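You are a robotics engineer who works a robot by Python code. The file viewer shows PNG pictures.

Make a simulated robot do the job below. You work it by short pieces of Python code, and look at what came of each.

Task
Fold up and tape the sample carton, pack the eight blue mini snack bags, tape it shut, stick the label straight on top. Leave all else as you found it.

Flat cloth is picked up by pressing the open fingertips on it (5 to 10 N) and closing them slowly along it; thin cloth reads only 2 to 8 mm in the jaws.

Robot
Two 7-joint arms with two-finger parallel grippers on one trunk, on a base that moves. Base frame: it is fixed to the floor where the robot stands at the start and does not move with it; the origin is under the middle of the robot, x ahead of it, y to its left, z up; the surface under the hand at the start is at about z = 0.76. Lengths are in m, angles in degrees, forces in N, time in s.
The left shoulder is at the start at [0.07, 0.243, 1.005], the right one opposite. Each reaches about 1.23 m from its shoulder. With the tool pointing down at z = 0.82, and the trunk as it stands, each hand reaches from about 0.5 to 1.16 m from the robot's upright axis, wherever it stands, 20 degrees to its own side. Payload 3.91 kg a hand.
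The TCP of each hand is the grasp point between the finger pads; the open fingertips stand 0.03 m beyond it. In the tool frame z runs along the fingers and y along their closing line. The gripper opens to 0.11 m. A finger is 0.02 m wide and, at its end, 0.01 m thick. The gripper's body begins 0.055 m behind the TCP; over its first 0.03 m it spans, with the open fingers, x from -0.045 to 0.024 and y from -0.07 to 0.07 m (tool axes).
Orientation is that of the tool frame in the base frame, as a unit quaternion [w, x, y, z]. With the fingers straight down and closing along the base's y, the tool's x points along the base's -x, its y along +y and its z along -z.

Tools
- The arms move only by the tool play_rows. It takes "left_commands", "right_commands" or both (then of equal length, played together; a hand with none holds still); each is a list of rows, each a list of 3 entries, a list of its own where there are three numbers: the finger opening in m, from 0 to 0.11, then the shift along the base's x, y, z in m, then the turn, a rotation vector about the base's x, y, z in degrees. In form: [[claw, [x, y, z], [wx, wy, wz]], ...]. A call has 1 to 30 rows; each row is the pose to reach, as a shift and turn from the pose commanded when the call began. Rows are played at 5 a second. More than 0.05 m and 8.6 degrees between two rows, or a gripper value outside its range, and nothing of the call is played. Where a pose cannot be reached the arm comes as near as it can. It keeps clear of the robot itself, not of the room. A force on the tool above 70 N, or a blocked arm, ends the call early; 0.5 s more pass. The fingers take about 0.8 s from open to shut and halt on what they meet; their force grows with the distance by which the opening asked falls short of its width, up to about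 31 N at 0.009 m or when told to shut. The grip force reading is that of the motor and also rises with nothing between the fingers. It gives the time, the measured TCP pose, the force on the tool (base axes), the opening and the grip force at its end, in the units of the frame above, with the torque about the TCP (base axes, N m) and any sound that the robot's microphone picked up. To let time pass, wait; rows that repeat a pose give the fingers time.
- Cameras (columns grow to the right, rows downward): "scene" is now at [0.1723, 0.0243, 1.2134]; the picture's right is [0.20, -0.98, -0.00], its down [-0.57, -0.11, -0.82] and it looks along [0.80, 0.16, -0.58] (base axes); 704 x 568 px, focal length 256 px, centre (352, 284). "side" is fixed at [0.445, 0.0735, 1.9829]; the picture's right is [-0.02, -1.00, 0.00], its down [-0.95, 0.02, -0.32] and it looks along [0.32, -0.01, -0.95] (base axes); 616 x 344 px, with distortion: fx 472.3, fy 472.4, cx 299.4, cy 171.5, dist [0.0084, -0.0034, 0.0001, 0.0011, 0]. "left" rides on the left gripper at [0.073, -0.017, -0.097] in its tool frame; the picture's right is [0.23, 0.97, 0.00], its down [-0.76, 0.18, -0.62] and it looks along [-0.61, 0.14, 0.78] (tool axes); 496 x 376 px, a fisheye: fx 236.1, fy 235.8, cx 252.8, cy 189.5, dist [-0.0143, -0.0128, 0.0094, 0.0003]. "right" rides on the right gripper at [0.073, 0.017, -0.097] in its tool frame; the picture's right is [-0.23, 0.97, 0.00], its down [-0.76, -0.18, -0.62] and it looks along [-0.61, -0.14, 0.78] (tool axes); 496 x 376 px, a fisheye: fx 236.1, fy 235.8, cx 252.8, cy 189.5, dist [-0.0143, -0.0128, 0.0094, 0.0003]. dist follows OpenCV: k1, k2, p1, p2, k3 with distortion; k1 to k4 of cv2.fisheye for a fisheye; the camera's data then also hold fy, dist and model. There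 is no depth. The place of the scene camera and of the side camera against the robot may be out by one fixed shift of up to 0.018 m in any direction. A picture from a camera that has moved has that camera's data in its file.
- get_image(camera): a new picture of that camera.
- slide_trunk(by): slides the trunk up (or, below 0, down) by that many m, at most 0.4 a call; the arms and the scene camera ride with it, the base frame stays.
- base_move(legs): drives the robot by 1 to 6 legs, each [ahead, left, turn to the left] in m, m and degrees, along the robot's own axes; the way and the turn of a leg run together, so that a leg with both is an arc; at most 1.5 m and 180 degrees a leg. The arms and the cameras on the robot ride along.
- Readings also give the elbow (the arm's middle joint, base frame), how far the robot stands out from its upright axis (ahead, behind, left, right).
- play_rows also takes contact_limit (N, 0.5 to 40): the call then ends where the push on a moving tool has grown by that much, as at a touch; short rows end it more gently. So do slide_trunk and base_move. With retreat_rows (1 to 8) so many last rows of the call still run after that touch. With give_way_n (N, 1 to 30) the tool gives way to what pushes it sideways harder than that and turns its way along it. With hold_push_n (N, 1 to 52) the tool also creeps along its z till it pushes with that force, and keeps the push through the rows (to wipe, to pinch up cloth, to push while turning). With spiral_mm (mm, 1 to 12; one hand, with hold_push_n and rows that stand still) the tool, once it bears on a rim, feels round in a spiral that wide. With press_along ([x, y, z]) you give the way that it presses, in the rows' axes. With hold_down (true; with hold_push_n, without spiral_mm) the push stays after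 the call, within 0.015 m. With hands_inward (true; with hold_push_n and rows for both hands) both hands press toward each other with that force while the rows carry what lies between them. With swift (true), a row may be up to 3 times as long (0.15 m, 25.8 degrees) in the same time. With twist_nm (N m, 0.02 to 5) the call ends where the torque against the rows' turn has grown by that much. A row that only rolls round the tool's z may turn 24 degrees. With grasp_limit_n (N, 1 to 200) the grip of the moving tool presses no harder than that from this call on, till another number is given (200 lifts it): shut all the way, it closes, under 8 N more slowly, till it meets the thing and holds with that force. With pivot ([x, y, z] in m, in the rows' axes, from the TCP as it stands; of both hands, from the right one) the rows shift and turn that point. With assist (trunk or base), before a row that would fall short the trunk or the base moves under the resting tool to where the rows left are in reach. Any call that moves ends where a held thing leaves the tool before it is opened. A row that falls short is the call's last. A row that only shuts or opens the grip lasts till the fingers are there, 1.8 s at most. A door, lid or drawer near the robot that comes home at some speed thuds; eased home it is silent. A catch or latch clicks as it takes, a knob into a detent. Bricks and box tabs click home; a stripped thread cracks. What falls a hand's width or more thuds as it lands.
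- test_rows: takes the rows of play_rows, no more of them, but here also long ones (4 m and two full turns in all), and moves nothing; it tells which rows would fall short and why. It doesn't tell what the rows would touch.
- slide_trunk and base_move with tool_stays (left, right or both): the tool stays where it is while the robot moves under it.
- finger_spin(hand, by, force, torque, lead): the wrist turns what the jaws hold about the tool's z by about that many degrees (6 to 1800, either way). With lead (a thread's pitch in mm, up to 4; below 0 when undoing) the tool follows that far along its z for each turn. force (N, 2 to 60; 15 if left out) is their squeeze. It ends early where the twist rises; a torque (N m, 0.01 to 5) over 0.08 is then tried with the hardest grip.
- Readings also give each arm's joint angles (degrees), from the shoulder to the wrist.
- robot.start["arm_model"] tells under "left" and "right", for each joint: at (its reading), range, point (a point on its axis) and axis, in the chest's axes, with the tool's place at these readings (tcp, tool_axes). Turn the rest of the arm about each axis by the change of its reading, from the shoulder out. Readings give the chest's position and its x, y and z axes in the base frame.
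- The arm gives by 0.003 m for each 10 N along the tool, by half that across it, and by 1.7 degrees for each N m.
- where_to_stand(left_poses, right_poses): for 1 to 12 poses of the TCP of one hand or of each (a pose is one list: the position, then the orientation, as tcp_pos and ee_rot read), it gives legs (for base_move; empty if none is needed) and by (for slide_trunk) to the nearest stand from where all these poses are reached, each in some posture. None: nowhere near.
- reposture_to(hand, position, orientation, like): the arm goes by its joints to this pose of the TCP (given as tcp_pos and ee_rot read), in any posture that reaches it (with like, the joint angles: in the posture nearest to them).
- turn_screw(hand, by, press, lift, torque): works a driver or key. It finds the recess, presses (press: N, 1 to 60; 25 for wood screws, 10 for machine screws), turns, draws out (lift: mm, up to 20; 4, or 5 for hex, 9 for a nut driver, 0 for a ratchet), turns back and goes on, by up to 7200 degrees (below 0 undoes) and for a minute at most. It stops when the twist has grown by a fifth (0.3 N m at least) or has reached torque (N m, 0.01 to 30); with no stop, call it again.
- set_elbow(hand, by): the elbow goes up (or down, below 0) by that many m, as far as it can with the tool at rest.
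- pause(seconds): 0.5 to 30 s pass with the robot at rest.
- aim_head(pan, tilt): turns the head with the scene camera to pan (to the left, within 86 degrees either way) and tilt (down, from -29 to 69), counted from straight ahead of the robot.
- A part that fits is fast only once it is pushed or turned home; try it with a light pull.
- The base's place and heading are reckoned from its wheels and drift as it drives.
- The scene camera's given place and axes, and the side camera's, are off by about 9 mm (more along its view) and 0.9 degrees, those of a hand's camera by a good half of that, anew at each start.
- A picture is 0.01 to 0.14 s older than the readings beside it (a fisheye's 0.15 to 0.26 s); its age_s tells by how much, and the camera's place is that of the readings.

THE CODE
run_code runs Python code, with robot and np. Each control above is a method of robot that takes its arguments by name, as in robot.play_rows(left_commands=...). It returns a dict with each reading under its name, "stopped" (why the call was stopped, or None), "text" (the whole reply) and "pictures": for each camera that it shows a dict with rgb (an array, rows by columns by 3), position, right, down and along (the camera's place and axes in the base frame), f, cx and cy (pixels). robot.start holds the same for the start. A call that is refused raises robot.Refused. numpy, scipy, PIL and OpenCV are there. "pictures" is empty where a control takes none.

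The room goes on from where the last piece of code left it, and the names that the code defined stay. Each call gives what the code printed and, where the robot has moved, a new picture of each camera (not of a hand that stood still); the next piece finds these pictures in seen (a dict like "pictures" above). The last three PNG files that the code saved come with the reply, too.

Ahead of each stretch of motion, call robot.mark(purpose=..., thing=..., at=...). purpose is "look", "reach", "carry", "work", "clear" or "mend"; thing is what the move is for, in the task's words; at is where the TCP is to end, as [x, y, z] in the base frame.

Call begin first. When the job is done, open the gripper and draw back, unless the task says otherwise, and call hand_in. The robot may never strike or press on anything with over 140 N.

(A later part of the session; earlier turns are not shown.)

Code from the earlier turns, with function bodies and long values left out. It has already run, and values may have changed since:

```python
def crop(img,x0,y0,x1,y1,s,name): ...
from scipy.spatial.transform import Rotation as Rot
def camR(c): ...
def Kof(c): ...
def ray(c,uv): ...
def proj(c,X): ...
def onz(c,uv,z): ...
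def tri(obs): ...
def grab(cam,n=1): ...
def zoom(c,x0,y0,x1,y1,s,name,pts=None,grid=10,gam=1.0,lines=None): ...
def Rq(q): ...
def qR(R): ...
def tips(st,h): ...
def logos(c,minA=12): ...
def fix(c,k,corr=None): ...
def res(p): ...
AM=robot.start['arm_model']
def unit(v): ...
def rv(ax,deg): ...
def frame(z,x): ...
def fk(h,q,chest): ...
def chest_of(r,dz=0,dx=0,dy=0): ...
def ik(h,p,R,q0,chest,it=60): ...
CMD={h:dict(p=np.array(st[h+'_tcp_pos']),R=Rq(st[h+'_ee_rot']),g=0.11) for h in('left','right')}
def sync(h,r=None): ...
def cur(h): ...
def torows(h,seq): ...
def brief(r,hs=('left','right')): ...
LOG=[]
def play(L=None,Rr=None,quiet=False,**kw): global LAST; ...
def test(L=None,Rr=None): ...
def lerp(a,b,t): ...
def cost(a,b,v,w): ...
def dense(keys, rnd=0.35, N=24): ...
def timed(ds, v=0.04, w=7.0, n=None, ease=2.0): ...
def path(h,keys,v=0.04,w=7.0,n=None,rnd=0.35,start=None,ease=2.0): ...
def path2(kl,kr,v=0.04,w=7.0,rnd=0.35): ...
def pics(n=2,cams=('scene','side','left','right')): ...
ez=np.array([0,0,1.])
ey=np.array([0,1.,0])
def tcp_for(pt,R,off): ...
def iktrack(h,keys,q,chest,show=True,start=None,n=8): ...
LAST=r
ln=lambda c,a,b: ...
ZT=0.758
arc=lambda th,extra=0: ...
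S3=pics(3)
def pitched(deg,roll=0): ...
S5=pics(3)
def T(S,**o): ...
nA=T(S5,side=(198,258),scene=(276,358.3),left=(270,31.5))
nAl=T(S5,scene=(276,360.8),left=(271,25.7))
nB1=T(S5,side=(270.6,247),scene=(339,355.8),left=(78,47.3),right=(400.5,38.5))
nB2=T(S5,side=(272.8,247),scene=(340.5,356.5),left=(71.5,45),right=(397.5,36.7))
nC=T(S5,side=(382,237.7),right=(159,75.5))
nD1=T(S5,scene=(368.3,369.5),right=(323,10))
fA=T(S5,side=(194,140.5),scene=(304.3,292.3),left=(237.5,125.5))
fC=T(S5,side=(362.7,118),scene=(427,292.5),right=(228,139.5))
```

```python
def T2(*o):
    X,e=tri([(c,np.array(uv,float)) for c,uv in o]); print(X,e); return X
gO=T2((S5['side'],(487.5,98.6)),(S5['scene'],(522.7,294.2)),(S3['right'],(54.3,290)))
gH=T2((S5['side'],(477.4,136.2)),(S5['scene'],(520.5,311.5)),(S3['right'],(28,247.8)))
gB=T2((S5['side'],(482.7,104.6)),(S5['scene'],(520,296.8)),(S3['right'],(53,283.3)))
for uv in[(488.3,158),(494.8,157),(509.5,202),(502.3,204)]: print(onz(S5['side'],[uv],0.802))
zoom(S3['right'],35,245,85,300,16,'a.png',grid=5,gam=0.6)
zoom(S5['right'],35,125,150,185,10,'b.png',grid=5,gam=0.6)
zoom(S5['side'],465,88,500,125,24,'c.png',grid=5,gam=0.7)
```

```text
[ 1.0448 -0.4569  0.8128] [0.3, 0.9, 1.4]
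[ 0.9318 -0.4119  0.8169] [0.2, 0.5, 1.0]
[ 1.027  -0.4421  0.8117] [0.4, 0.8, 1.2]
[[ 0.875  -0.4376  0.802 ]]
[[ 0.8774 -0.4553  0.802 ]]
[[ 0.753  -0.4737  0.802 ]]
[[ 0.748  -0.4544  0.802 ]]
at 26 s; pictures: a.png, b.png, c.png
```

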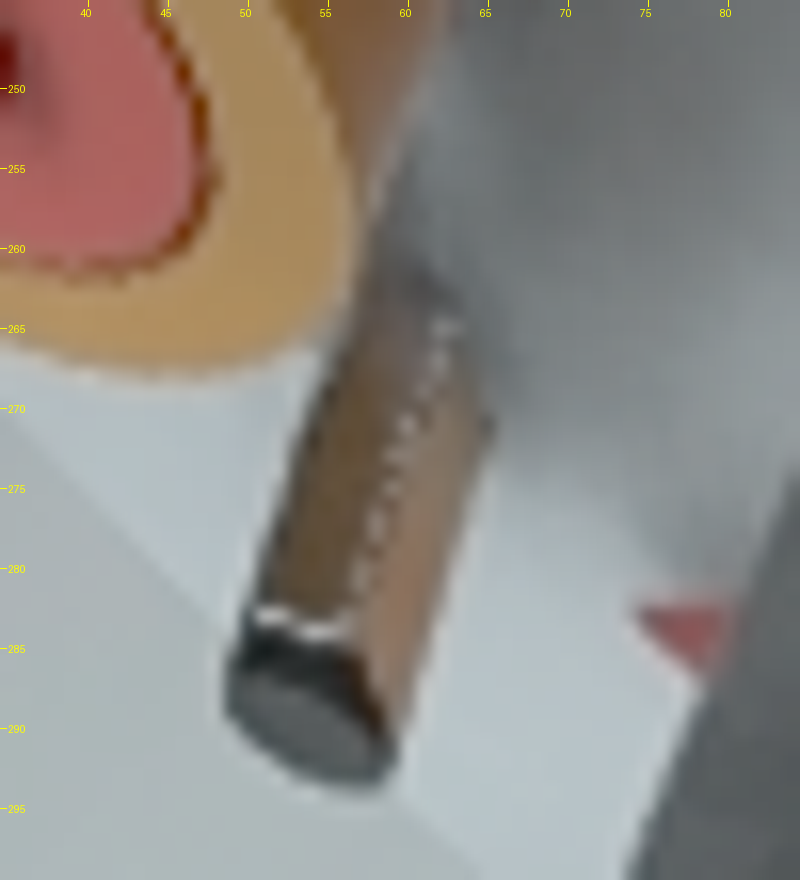

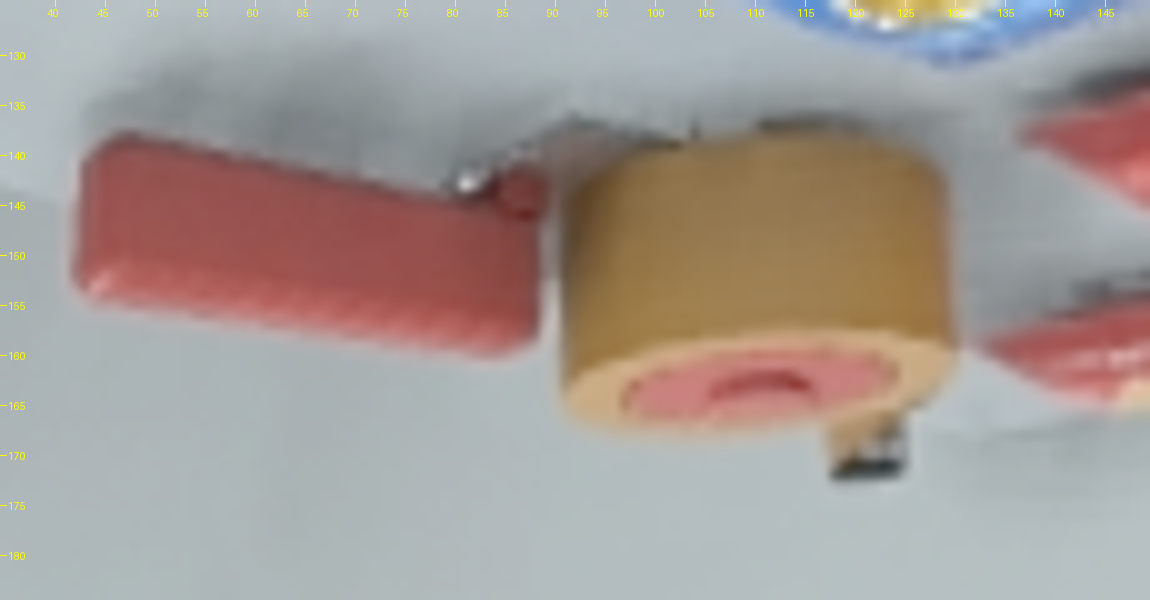

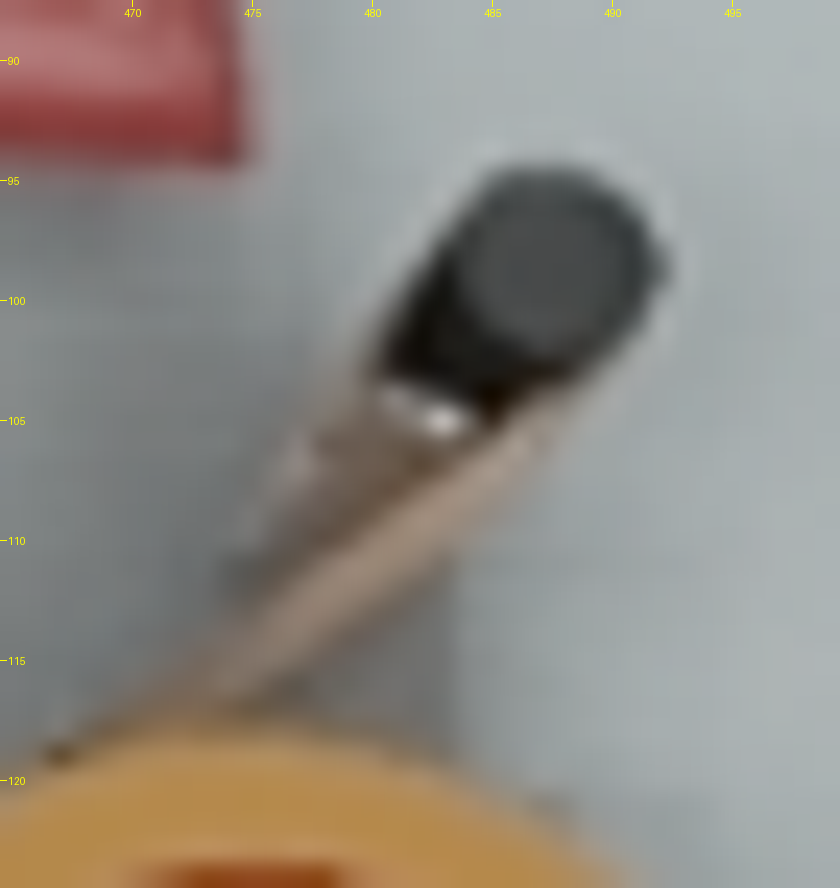

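```python
v=unit(((fA-nA)+(fC-nC))*[1,1,0]); u=np.cross(v,ez); print(u,v,np.degrees(np.arctan2(v[1],v[0])))
def dirn(th): return u*np.cos(np.radians(th))+ez*np.sin(np.radians(th))
def nrm(th): return -u*np.sin(np.radians(th))+ez*np.cos(np.radians(th))
TH=11.5
An=np.array([nA[0],nA[1],0.7615])-u*0.003   # fold A at the near flap edge, mid-board
def gripframe(th,inpl): # tool along v, turned in the flap's plane; camera toward A / D
    z=v*np.cos(np.radians(inpl))-dirn(th)*np.sin(np.radians(inpl)); return frame(z,-dirn(th))
RLg=gripframe(TH,-6); sL=0.160
pLg=An+dirn(TH)*sL+v*0.000+nrm(TH)*0.003; print(pLg,RLg)
corn=np.array([pLg+RLg@np.array([x,y,-0.055]) for x in(-0.045,0.024) for y in(-0.06,0.06)]); print(corn, 'table edge x',0.5908+(corn[:,1]-0.0703)*0.0411)
pre=pLg-RLg[:,2]*0.06
test(path('left',[(pre+[0,0.03,0.03],RLg,0.03),(pre,RLg,0.02),(pLg,RLg,0.02)]),None)
for th,inpl,s in((45,25,0.12),(55,30,0.11),(65,30,0.11),(75,30,0.1)):
    Rg=gripframe(th,inpl); pg=An-v*0.02+u*0.28+dirn(th)*s+v*0.015
    print(th,inpl,pg,Rg[:,2]); test(None,path('right',[(pg-Rg[:,2]*0.07,Rg,0.04),(pg,Rg,0.04)]))
```

```text
[ 0.0782 -0.9969  0.    ] [ 0.9969  0.0782 -0.    ] 4.483076910944418
[0.6436 0.1787 0.7963] [[ 0.028  -0.0156  0.9995]
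 [ 0.9797  0.1988 -0.0244]
 [-0.1983  0.9799  0.0208]]
[[0.5883 0.124  0.7453]
 [0.5864 0.1478 0.8629]
 [0.5902 0.1916 0.7316]
 [0.5883 0.2154 0.8492]] table edge x [0.593  0.594  0.5958 0.5968]
every row is in reach
45 25 [ 0.6549 -0.0297  0.8464] [ 0.8802  0.3688 -0.2988]
right hand would fall short: row 4, 5, 6, 7, 8, 9, 10, 11 (row 4: joint 5 at its end (1 is at the shoulder); short by 0.008 m and 4.0 degrees; another posture of the arm reaches the last pose; with assist the robot looks for a place from which the rows are in reach)
55 30 [ 0.6532 -0.0081  0.8516] [ 0.841   0.3536 -0.4096]
right hand would fall short: row 4, 5, 6, 7, 8, 9 (row 4: joint 5 at its end (1 is at the shoulder); short by 0.01 m and 5.0 degrees; another posture of the arm reaches the last pose; with assist the robot looks for a place from which the rows are in reach)
65 30 [0.6519 0.0085 0.8612] [ 0.8469  0.2784 -0.4532]
right hand would fall short: row 4, 5, 6, 7, 8 (row 4: joint 5 at its end (1 is at the shoulder); short by 0.007 m and 3.0 degrees; another posture of the arm reaches the last pose; with assist the robot looks for a place from which the rows are in reach)
75 30 [0.6503 0.029  0.8581] [ 0.8533  0.1967 -0.483 ]
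every row is in reach
at 26 s; pictures: scene, side
```

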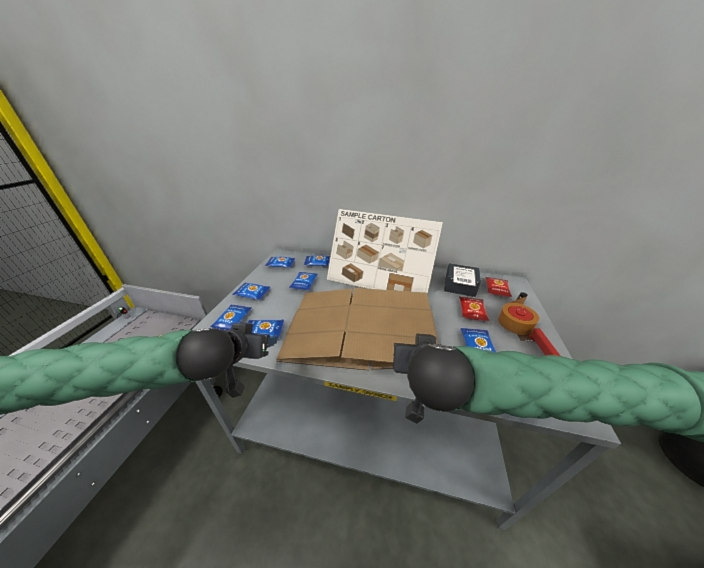

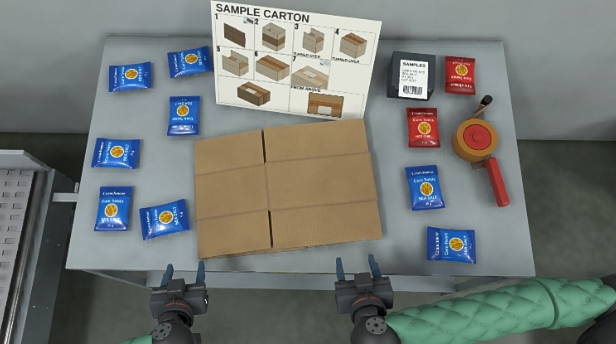

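```python
robot.mark(purpose='reach',thing='short flap of the sample carton',at=[float(x) for x in pLg])
pre=pLg-RLg[:,2]*0.05
L=path('left',[(pre+[-0.025,0.04,0.04],rv(ey,8)@RLg,0.03),(pre,RLg,0.02)])
test(L,None)
r=play(L,None)
S6=pics(3)
c=S6['left']
edge=[[0.5908+(y-0.0703)*0.0411,y,ZT] for y in np.linspace(0.0,0.5,20)]
zoom(c,0,0,496,376,2.6,'a.png',gam=0.7,grid=20,lines=[proj(c,edge),ln(c,nA,nB1),ln(c,nAl,nD1),ln(c,nB2,nC)])
```

```text
left hand would fall short: row 3, 4 (row 3: joint 4 at its end (1 is at the shoulder); short by 0.011 m and 7.0 degrees; another posture of the arm reaches the last pose; with assist the robot looks for a place from which the rows are in reach)
t 27.2 stopped: None
  left p [0.5765, 0.3217, 0.904] err mm [-17.1 141.8 108.7] [-70.9  30.8  28.8] F [0.3, 0.3, 0.1] T [0.03, 0.0, 0.0] gap 0.0551 gf 0.1 
     q [37.4, 73.5, -59.6, 144.5, 13.5, -75.9, 73.7] elb [0.1953, 0.7502, 1.0509]
  >> left hand out of reach, approached as far as the arm can: row 3 (row 3: joint 4 at its end (1 is at the shoulder); short by 0.01 m and 7.0 degrees) | left joints allow a turn about the tool's z of: [260.0, -190.0]
at 27 s; pictures: scene, left, side, a.png
```

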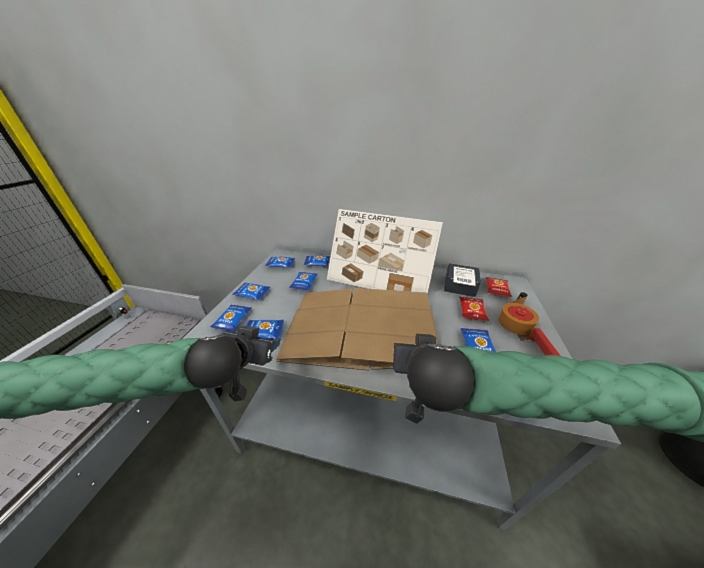

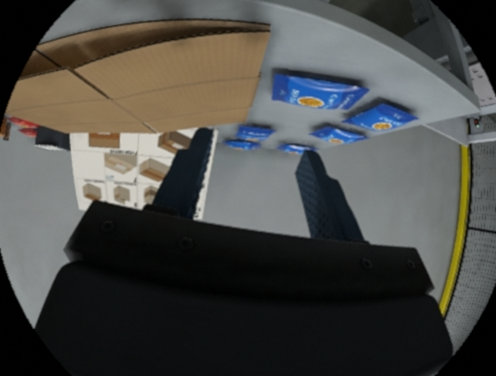

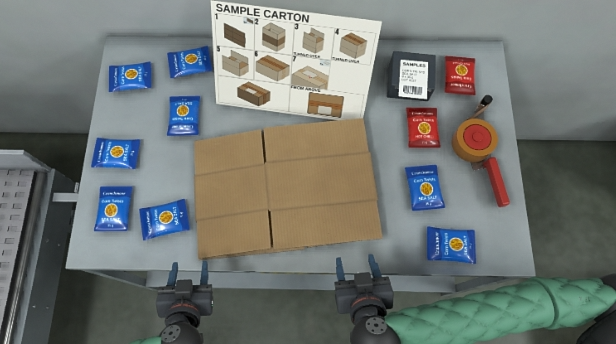

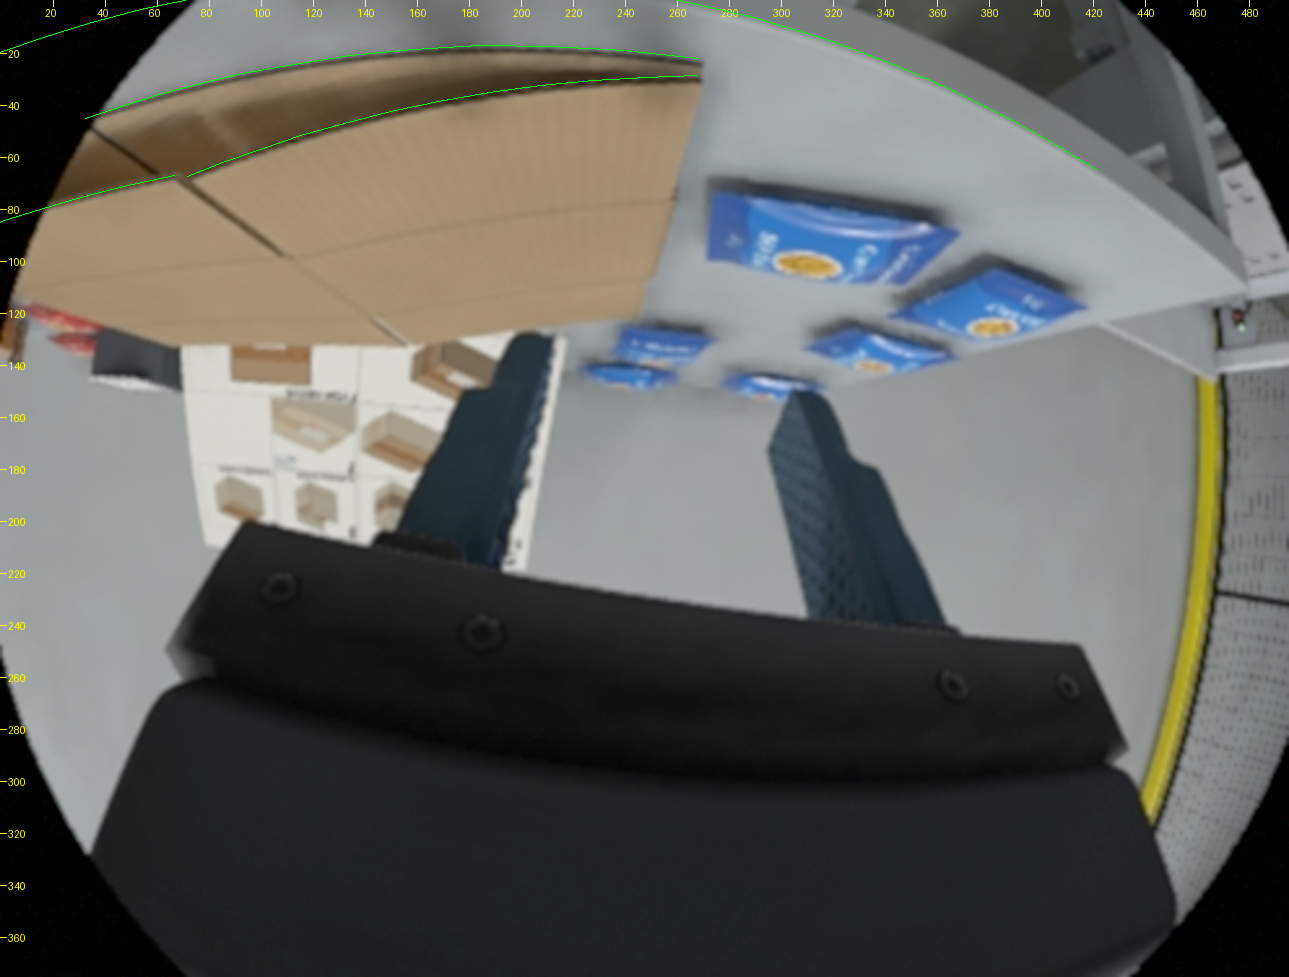

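```python
sync('left'); CMD['left']['g']=0.055
_play=play
def play(L=None,Rr=None,check=True,**kw):
    if check:
        seqs={h:list(s) for h,s in(('left',L),('right',Rr)) if s is not None}
        n=max(len(s) for s in seqs.values())
        for h,s in seqs.items():
            s+=[s[-1]]*(n-len(s)); prev=cur(h)
            for x in s:
                assert np.linalg.norm(x[0]-prev[0])<0.05 and np.degrees(Rot.from_matrix(x[1]@prev[1].T).magnitude())<8.6 or kw.get('swift'),'step too long '+h
                prev=x
        idx=np.unique(np.round(np.linspace(0,n-1,min(n,30))).astype(int))
        t=robot.test_rows(**{h+'_commands':torows(h,[s[i] for i in idx]) for h,s in seqs.items()})['text']
        if 'every row is in reach' not in t: raise RuntimeError(t)
    global LAST
    seqs={h:list(s) for h,s in(('left',L),('right',Rr)) if s is not None}
    n=max(len(s) for s in seqs.values())
    for s in seqs.values(): s+= [s[-1]]*(n-len(s))
    k=int(np.ceil(n/30)); m=int(np.ceil(n/k)); quiet=kw.pop('quiet',False)
    for i in range(0,n,m):
        r=robot.play_rows(**{h+'_commands':torows(h,s[i:i+m]) for h,s in seqs.items()},**kw); LAST=r; LOG.append(r['text'])
        for h,s in seqs.items():
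            p,R,g=s[i:i+m][-1]; CMD[h].update(p=np.array(p,float),R=np.array(R),g=g)
        bad=r['stopped'] or 'out of reach' in r['text']
        if bad or not quiet: brief(r,list(seqs))
        if bad:
            for h in seqs: sync(h)
            r['bad']=True; break
    return r
robot.mark(purpose='reach',thing='short flap of the sample carton',at=[float(x) for x in pLg])
r=robot.base_move(legs=[[-0.15,0,0]],tool_stays='both'); LAST=r; brief(r); print(r['robot x, y, heading'],r['chest position'])
sync('left');sync('right')
L=path('left',[(pre+[-0.025,0.04,0.04],rv(ey,8)@RLg,0.03),(pre,RLg,0.02)])
r=play(L,None)
S6=pics(3)
c=S6['left']
zoom(c,0,0,496,376,2.6,'a.png',gam=0.7,grid=20,lines=[proj(c,edge),ln(c,nA,nB1),ln(c,nAl,nD1),ln(c,nB2,nC)])
```

```text
t 30.8 stopped: None
  left p [0.5724, 0.3224, 0.9039] err mm [-4.1  0.7 -0.1] [-0.2  0.1 -0.2] F [0.1, 0.6, 0.7] T [0.02, -0.04, -0.03] gap 0.0551 gf 0.1 
     q [45.8, 63.5, -59.2, 127.7, 20.3, -71.8, 64.3] elb [0.1246, 0.7112, 1.012]
  right p [0.5711, -0.0508, 0.9518] err mm [-3.9 -0.8  1.8] [-0.2 -0.1 -0.1] F [0.5, -1.1, 0.0] T [0.01, 0.0, -0.03] gap 0.0601 gf 0.1 
     q [70.3, 39.1, -81.4, 125.6, -154.5, 86.1, -100.5] elb [0.3347, -0.5562, 1.0421]
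[-0.1557, 0.0052, -0.0] [-0.1448, 0.0021, 1.1833]
t 35.2 stopped: None
  left p [0.594, 0.1784, 0.7968] err mm [ 0.4 -1.5  1.5] [ 0.1 -0.2  0. ] F [-0.3, -0.2, -0.1] T [0.0, 0.03, 0.03] gap 0.0205 gf 0.0 
     q [46.8, 48.9, -84.7, 115.4, -44.7, -68.9, 25.0] elb [0.2012, 0.6242, 0.925]
  >> left joints allow a turn about the tool's z of: [230.0, -260.0]
at 35 s; pictures: scene, right, left, side, a.png
```

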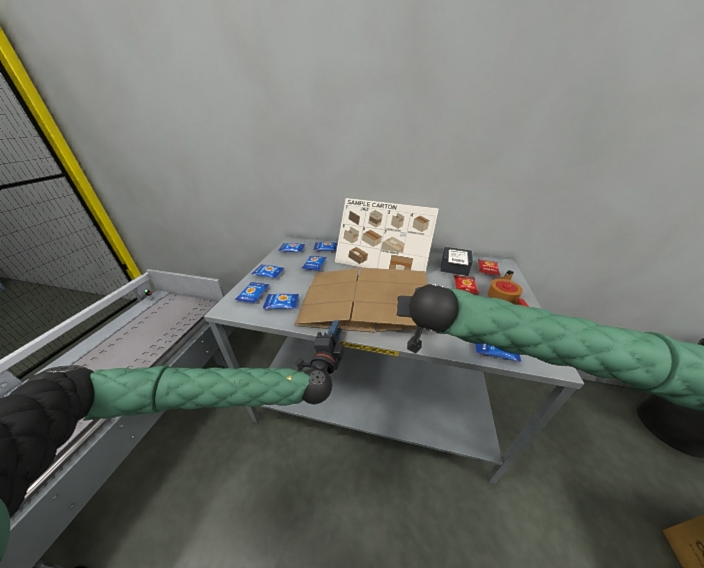

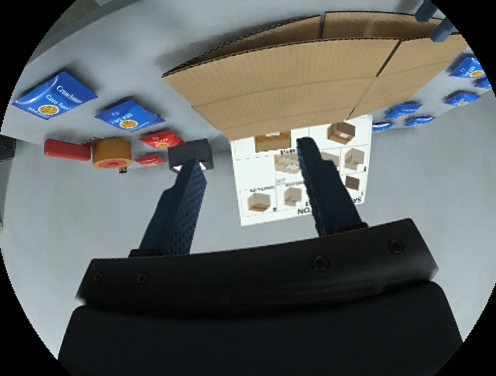

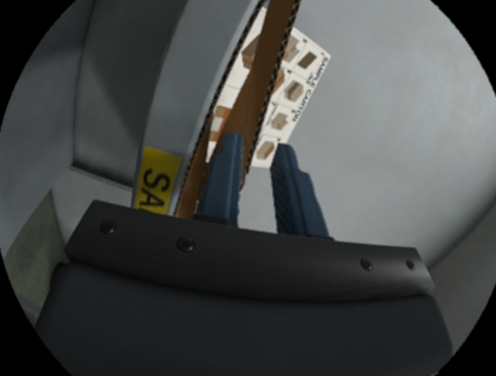

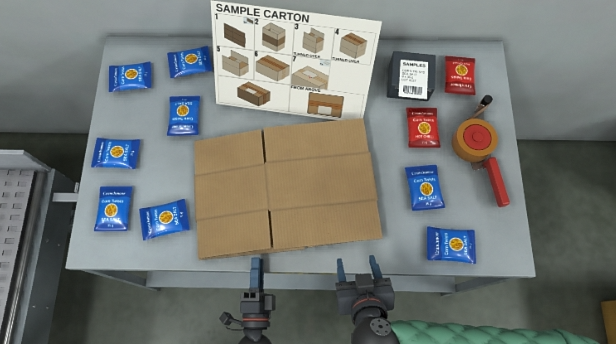

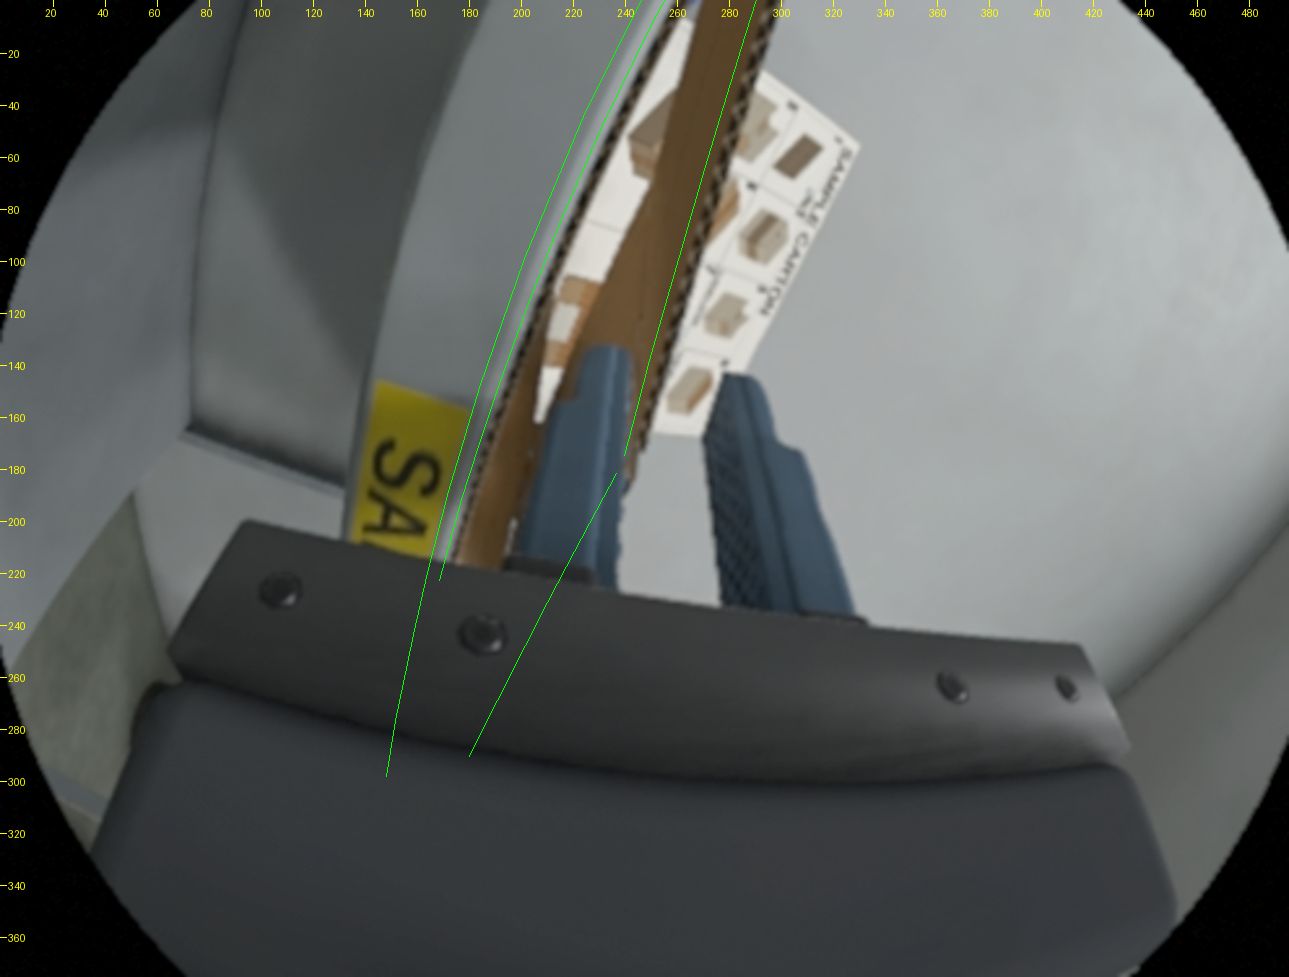

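```python
zoom(S6['side'],215,240,400,344,6,'a.png',pts=proj(S6['side'],np.r_[tips(LAST,'left'),tips(LAST,'right')]))
pLg=pLg+[0.001,0,0.0015]
L=path('left',[(pLg,RLg,0.02)],v=0.008,ease=0)
r=play(L,None,contact_limit=5)
if not r.get('bad'):
    r=play([(pLg,RLg,0.0)]*2,None)
```

```text
t 37.7 stopped: None
  left p [0.6451, 0.1775, 0.7979] err mm [ 0.5 -1.2  0.1] [ 0.1 -0.3 -0. ] F [0.8, -0.4, -0.4] T [-0.01, -0.04, 0.03] gap 0.0205 gf 0.1 
     q [48.9, 46.5, -83.5, 109.9, -42.8, -65.3, 25.7] elb [0.219, 0.6116, 0.9259]
  >> left joints allow a turn about the tool's z of: [230.0, -260.0]
t 38.7 stopped: None
  left p [0.6453, 0.1772, 0.7983] err mm [ 0.7 -1.5  0.5] [-0.1 -0.1 -0.1] F [1.2, 0.0, 0.0] T [-0.02, 0.02, -0.11] gap 0.0027 gf 31.0 
     q [49.0, 46.5, -83.4, 110.0, -42.5, -65.1, 25.7] elb [0.219, 0.6116, 0.9259]
  >> left joints allow a turn about the tool's z of: [230.0, -260.0]
at 39 s; pictures: scene, left, side, a.png
```

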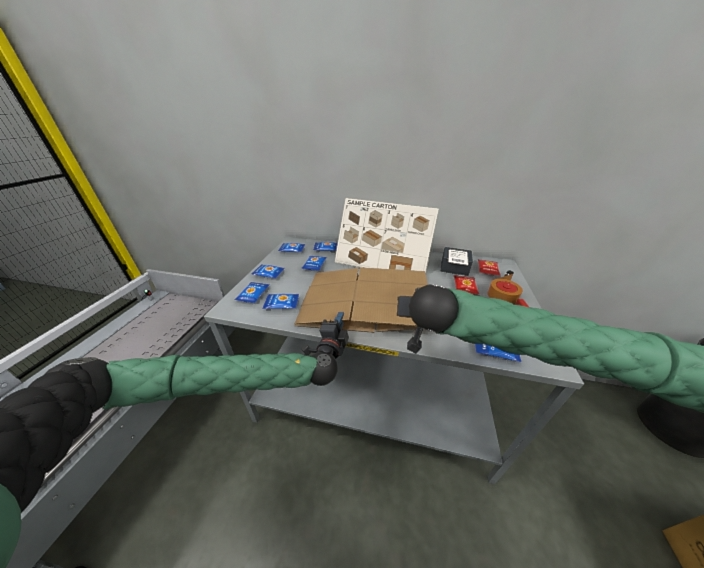

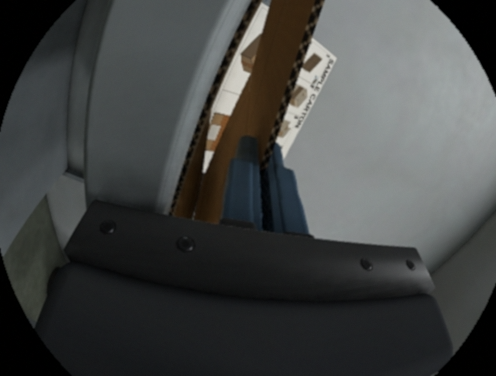

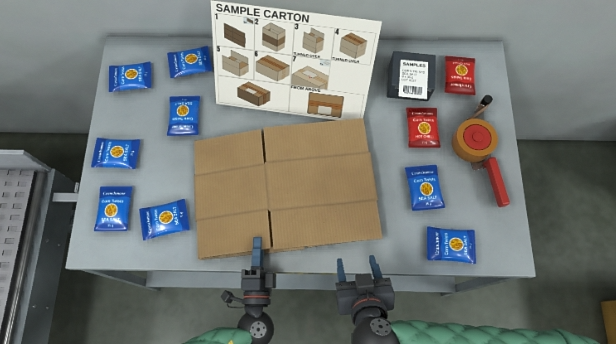

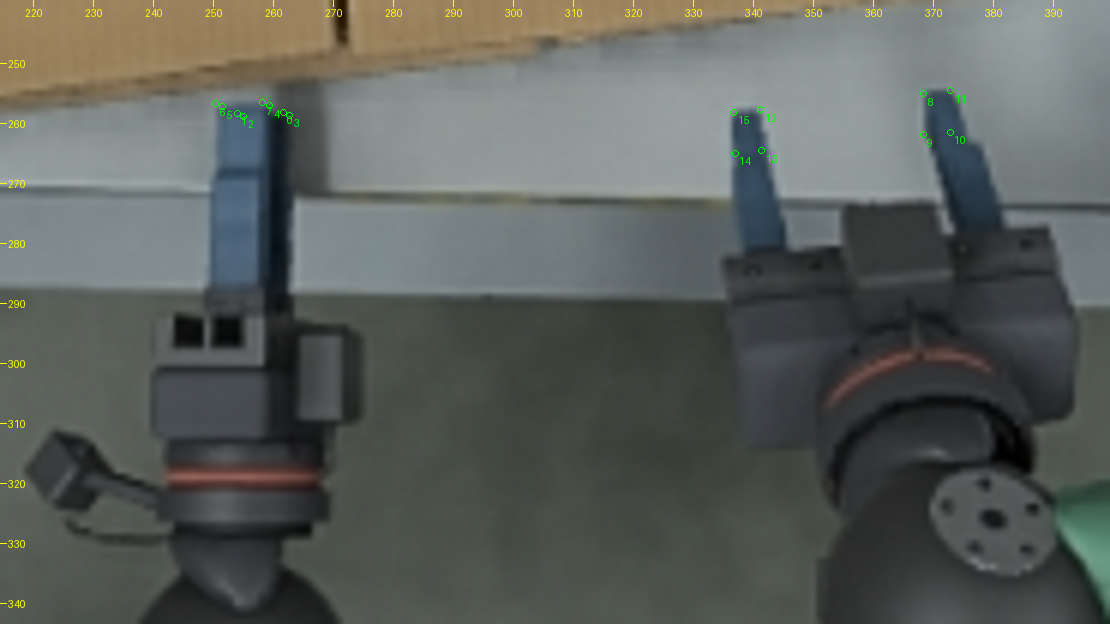

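```python
def about(pose,pt,R,shift=0): return (np.array(pt)+R@(pose[0]-pt)+shift,R@pose[1],pose[2])
L0=cur('left')
TH1=52
Lk=[about(L0,An,rv(-v,(TH1-TH)*t) if False else rv(np.cross(u,ez),(TH1-TH)*t),-v*0.015*t+ez*0.002*t) for t in np.linspace(0,1,20)]
print(Lk[-1][0])
An1=An-v*0.015
for inpl in(20,25,30):
    Rg=gripframe(TH1,inpl); pg=An1+u*0.28+dirn(TH1)*0.11+v*0.012
    print(inpl,pg); test(None,path('right',[(pg-Rg[:,2]*0.06,Rg,0.04),(pg,Rg,0.04)]))
```

```text
[0.6248 0.2383 0.8926]
20 [ 0.6555 -0.0125  0.8482]
right hand would fall short: row 4, 5, 6, 7, 8, 9, 10 (row 4: joint 5 at its end (1 is at the shoulder); short by 0.005 m and 2.0 degrees; another posture of the arm reaches the last pose; with assist the robot looks for a place from which the rows are in reach)
25 [ 0.6555 -0.0125  0.8482]
right hand would fall short: row 4, 5, 6, 7, 8, 9 (row 4: joint 5 at its end (1 is at the shoulder); short by 0.006 m and 3.0 degrees; another posture of the arm reaches the last pose; with assist the robot looks for a place from which the rows are in reach)
30 [ 0.6555 -0.0125  0.8482]
right hand would fall short: row 5, 6, 7, 8, 9 (row 5: joint 5 at its end (1 is at the shoulder); short by 0.013 m and 6.0 degrees; another posture of the arm reaches the last pose; with assist the robot looks for a place from which the rows are in reach)
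at 39 s; pictures: scene, side
```

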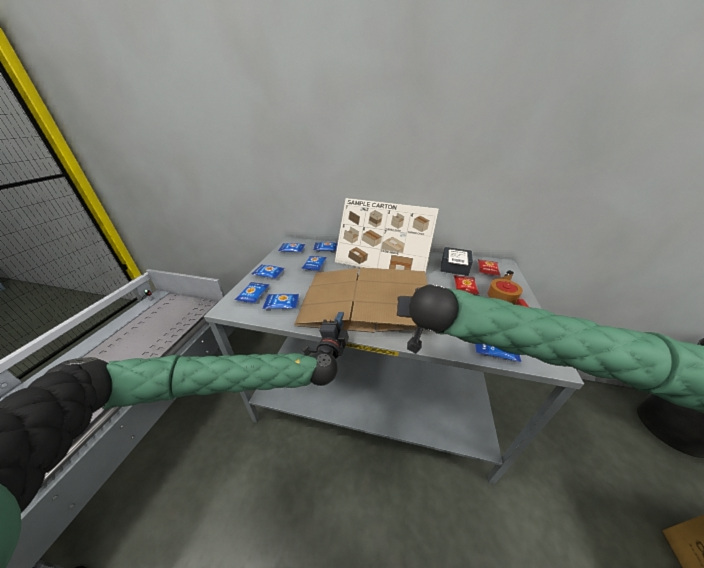

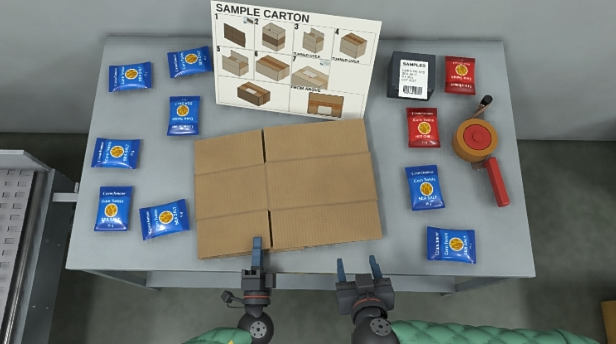

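```python
def ik_elbow(h,p,R,q0,chest,ez_,it=80,clip=False):
    q=np.array(q0,float); rg=np.array(AM[h]['range'])
    for k in range(it):
        pp,RR,pts,axs=fk(h,q,chest)
        e=np.r_[p-pp,0.3*Rot.from_matrix(R@RR.T).as_rotvec(),ez_-pts[3][2]]
        if np.linalg.norm(e)<1e-4: break
        Je=np.r_[np.cross(axs[:3],pts[3]-pts[:3])[:,2],0,0,0,0]
        J=np.r_[np.cross(axs,pp-pts).T,0.3*axs.T,Je[None]]
        dq=np.degrees(J.T@np.linalg.solve(J@J.T+1e-5*np.eye(7),e)); dq*=min(1,15/np.abs(dq).max()); q=q+dq
    return q,np.linalg.norm(e),pts
ch=chest_of(LAST)
for inpl in(20,30):
    Rg=gripframe(TH1,inpl); pg=An1+u*0.28+dirn(TH1)*0.11+v*0.012
    for z in(0.8,0.9,1.0,1.1,1.2,1.3):
        q,e,pts=ik_elbow('right',pg,Rg,LAST['right_joint angles'],ch,z); print(inpl,z,q.round(0),round(e,4),pts[3].round(2))
```

```text
20 0.8 [  35.   29.  -56.  111. -190.   52.  -83.] 0.0 [ 0.22 -0.48  0.8 ]
20 0.9 [  51.   35.  -75.  111. -192.   55.  -64.] 0.0 [ 0.28 -0.53  0.9 ]
20 1.0 [  67.   37.  -94.  111. -192.   58.  -48.] 0.0 [ 0.34 -0.53  1.  ]
20 1.1 [  81.   34. -112.  111. -191.   61.  -33.] 0.0 [ 0.38 -0.51  1.1 ]
20 1.2 [  95.   27. -129.  111. -190.   64.  -17.] 0.0 [ 0.41 -0.46  1.2 ]
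20 1.3 [ 106.   15. -146.  111. -187.   66.    2.] 0.0001 [ 0.43 -0.36  1.3 ]
30 0.8 [  35.   29.  -52.  111. -174.   52.  -95.] 0.0 [ 0.22 -0.48  0.8 ]
30 0.9 [  50.   36.  -71.  111. -176.   51.  -76.] 0.0 [ 0.28 -0.53  0.9 ]
30 1.0 [  66.   38.  -90.  111. -179.   50.  -58.] 0.0 [ 0.33 -0.55  1.  ]
30 1.1 [  81.   36. -109.  111. -182.   50.  -41.] 0.0 [ 0.37 -0.53  1.1 ]
30 1.2 [  94.   30. -126.  111. -185.   51.  -23.] 0.0 [ 0.4  -0.49  1.2 ]
30 1.3 [ 106.   20. -143.  111. -187.   53.   -3.] 0.0 [ 0.42 -0.4   1.3 ]
at 39 s; pictures: none, as the robot has not moved
```

```python
for th,inpl in((70,35),(80,33),(85,30),(85,35)):
  for lift in(0,25):
    Rg=gripframe(th,inpl); pg=An1+dirn(lift)*0.28+dirn(th)*0.09+v*0.010
    q,e,pts=ik_elbow('right',pg,Rg,LAST['right_joint angles'],ch,1.0)
    print(th,inpl,lift,pg,q.round(0)); test(None,path('right',[(pg-Rg[:,2]*0.06,Rg,0.04),(pg,Rg,0.04)]))
```

```text
70 35 0 [0.6507 0.0242 0.8461] [  67.   33.  -89.  109. -167.   62.  -80.]
right hand would fall short: row 5, 6, 7 (row 5: joint 5 at its end (1 is at the shoulder); short by 0.013 m and 1.0 degrees; another posture of the arm reaches the last pose; with assist the robot looks for a place from which the rows are in reach)
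70 35 25 [0.6486 0.0503 0.9644] [  67.   30.  -76.  113. -159.   72.  -90.]
every row is in reach
80 33 0 [0.6495 0.0393 0.8501] [  68.   29.  -90.  109. -169.   70.  -86.]
every row is in reach
80 33 25 [0.6474 0.0654 0.9685] [  68.   26.  -77.  112. -162.   79.  -97.]
every row is in reach
85 30 0 [0.6489 0.047  0.8512] [  68.   28.  -91.  108. -172.   74.  -88.]
every row is in reach
85 30 25 [0.6468 0.0732 0.9695] [  68.   25.  -79.  111. -166.   82.  -99.]
every row is in reach
85 35 0 [0.6489 0.047  0.8512] [  68.   28.  -89.  108. -166.   74.  -91.]
every row is in reach
85 35 25 [0.6468 0.0732 0.9695] [  68.   24.  -77.  111. -161.   83. -101.]
every row is in reach
at 39 s; pictures: scene, side
```

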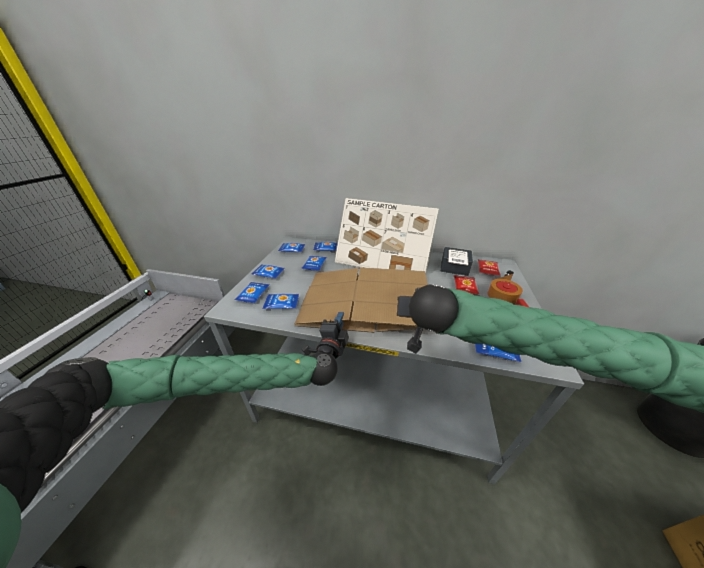

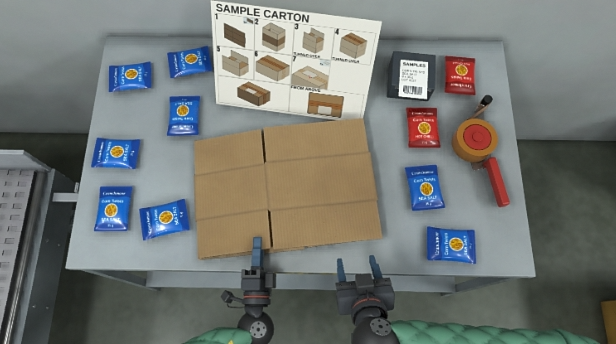

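```python
TH1=80
Lk=[about(L0,An,rv(np.cross(u,ez),(TH1-TH)*t),-v*0.015*t+ez*0.002*t) for t in np.linspace(0,1,30)]
L=timed([Lk],v=0.02,w=5)[0]; print(len(L))
robot.mark(purpose='work',thing='sample carton',at=[float(x) for x in L[-1][0]])
r=play(L,None)
S7=pics(2)
zoom(S7['scene'],270,220,470,360,6,'a.png',gam=0.8)
```

```text
16
t 42.4 stopped: None
  left p [0.621, 0.3094, 0.9247] err mm [ 1.8 -0.5  2.5] [ 0.3 -0.3  0.2] F [-0.3, -0.6, 0.5] T [0.22, 0.01, -0.07] gap 0.0027 gf 30.9 
     q [38.3, 59.4, -62.1, 120.9, -39.5, -60.3, 87.3] elb [0.1228, 0.6904, 0.9634]
  >> left joints allow a turn about the tool's z of: [290.0, -200.0]
at 42 s; pictures: scene, left, side, a.png
```

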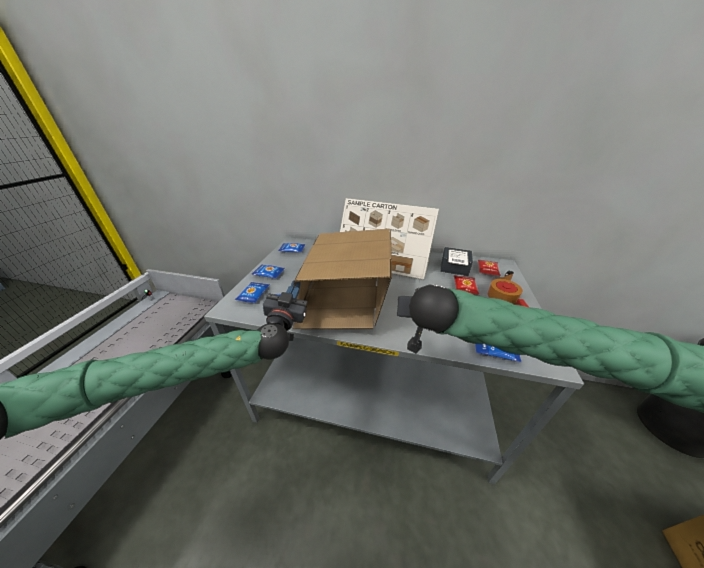

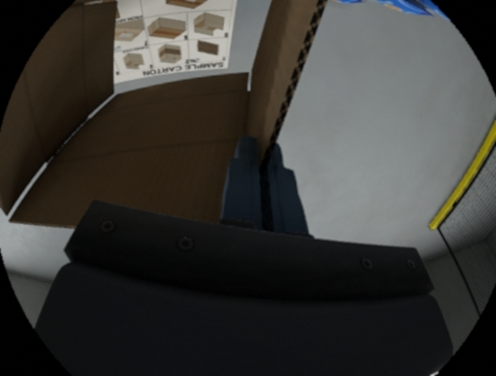

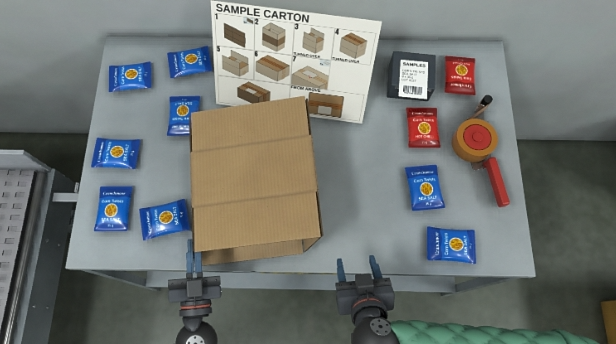

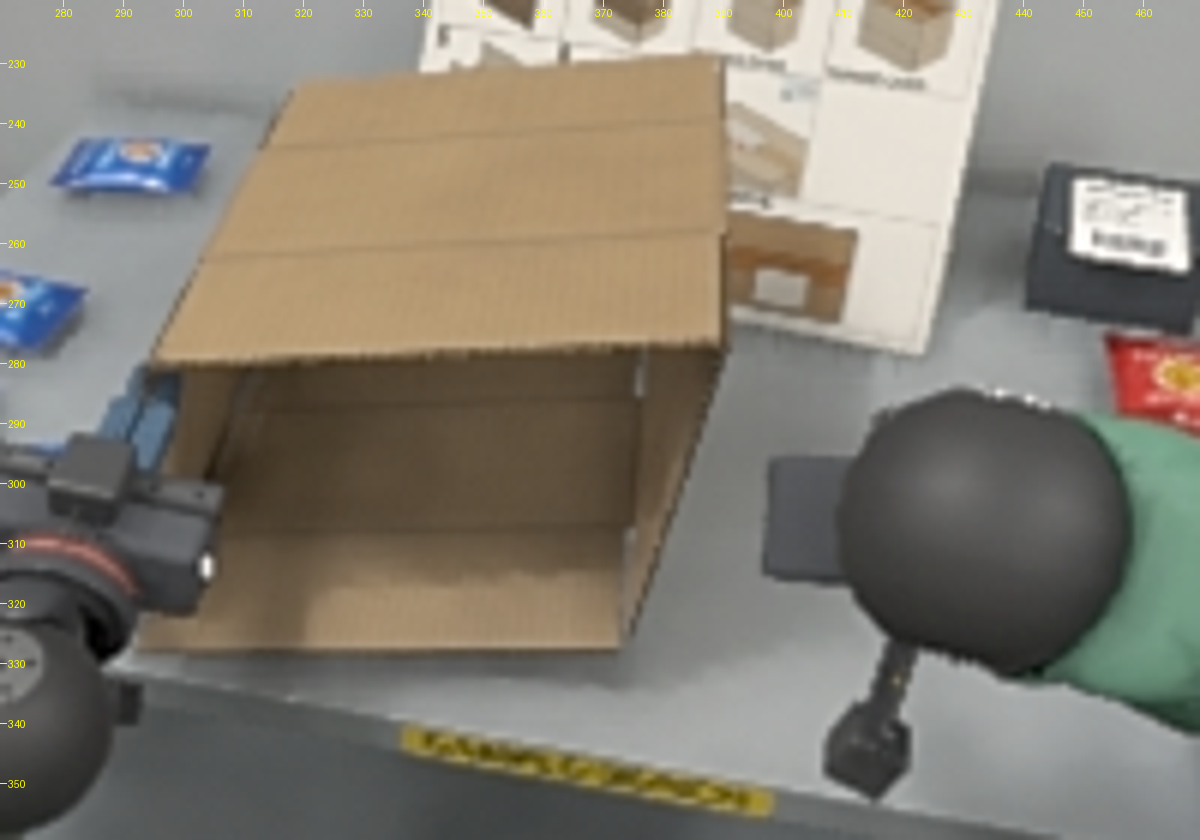

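```python
zoom(S7['side'],180,85,345,280,6,'a.png',gam=0.8)
zoom(S7['right'],230,0,496,220,4.5,'b.png',gam=0.7)
```

```text
at 42 s; pictures: a.png, b.png
```

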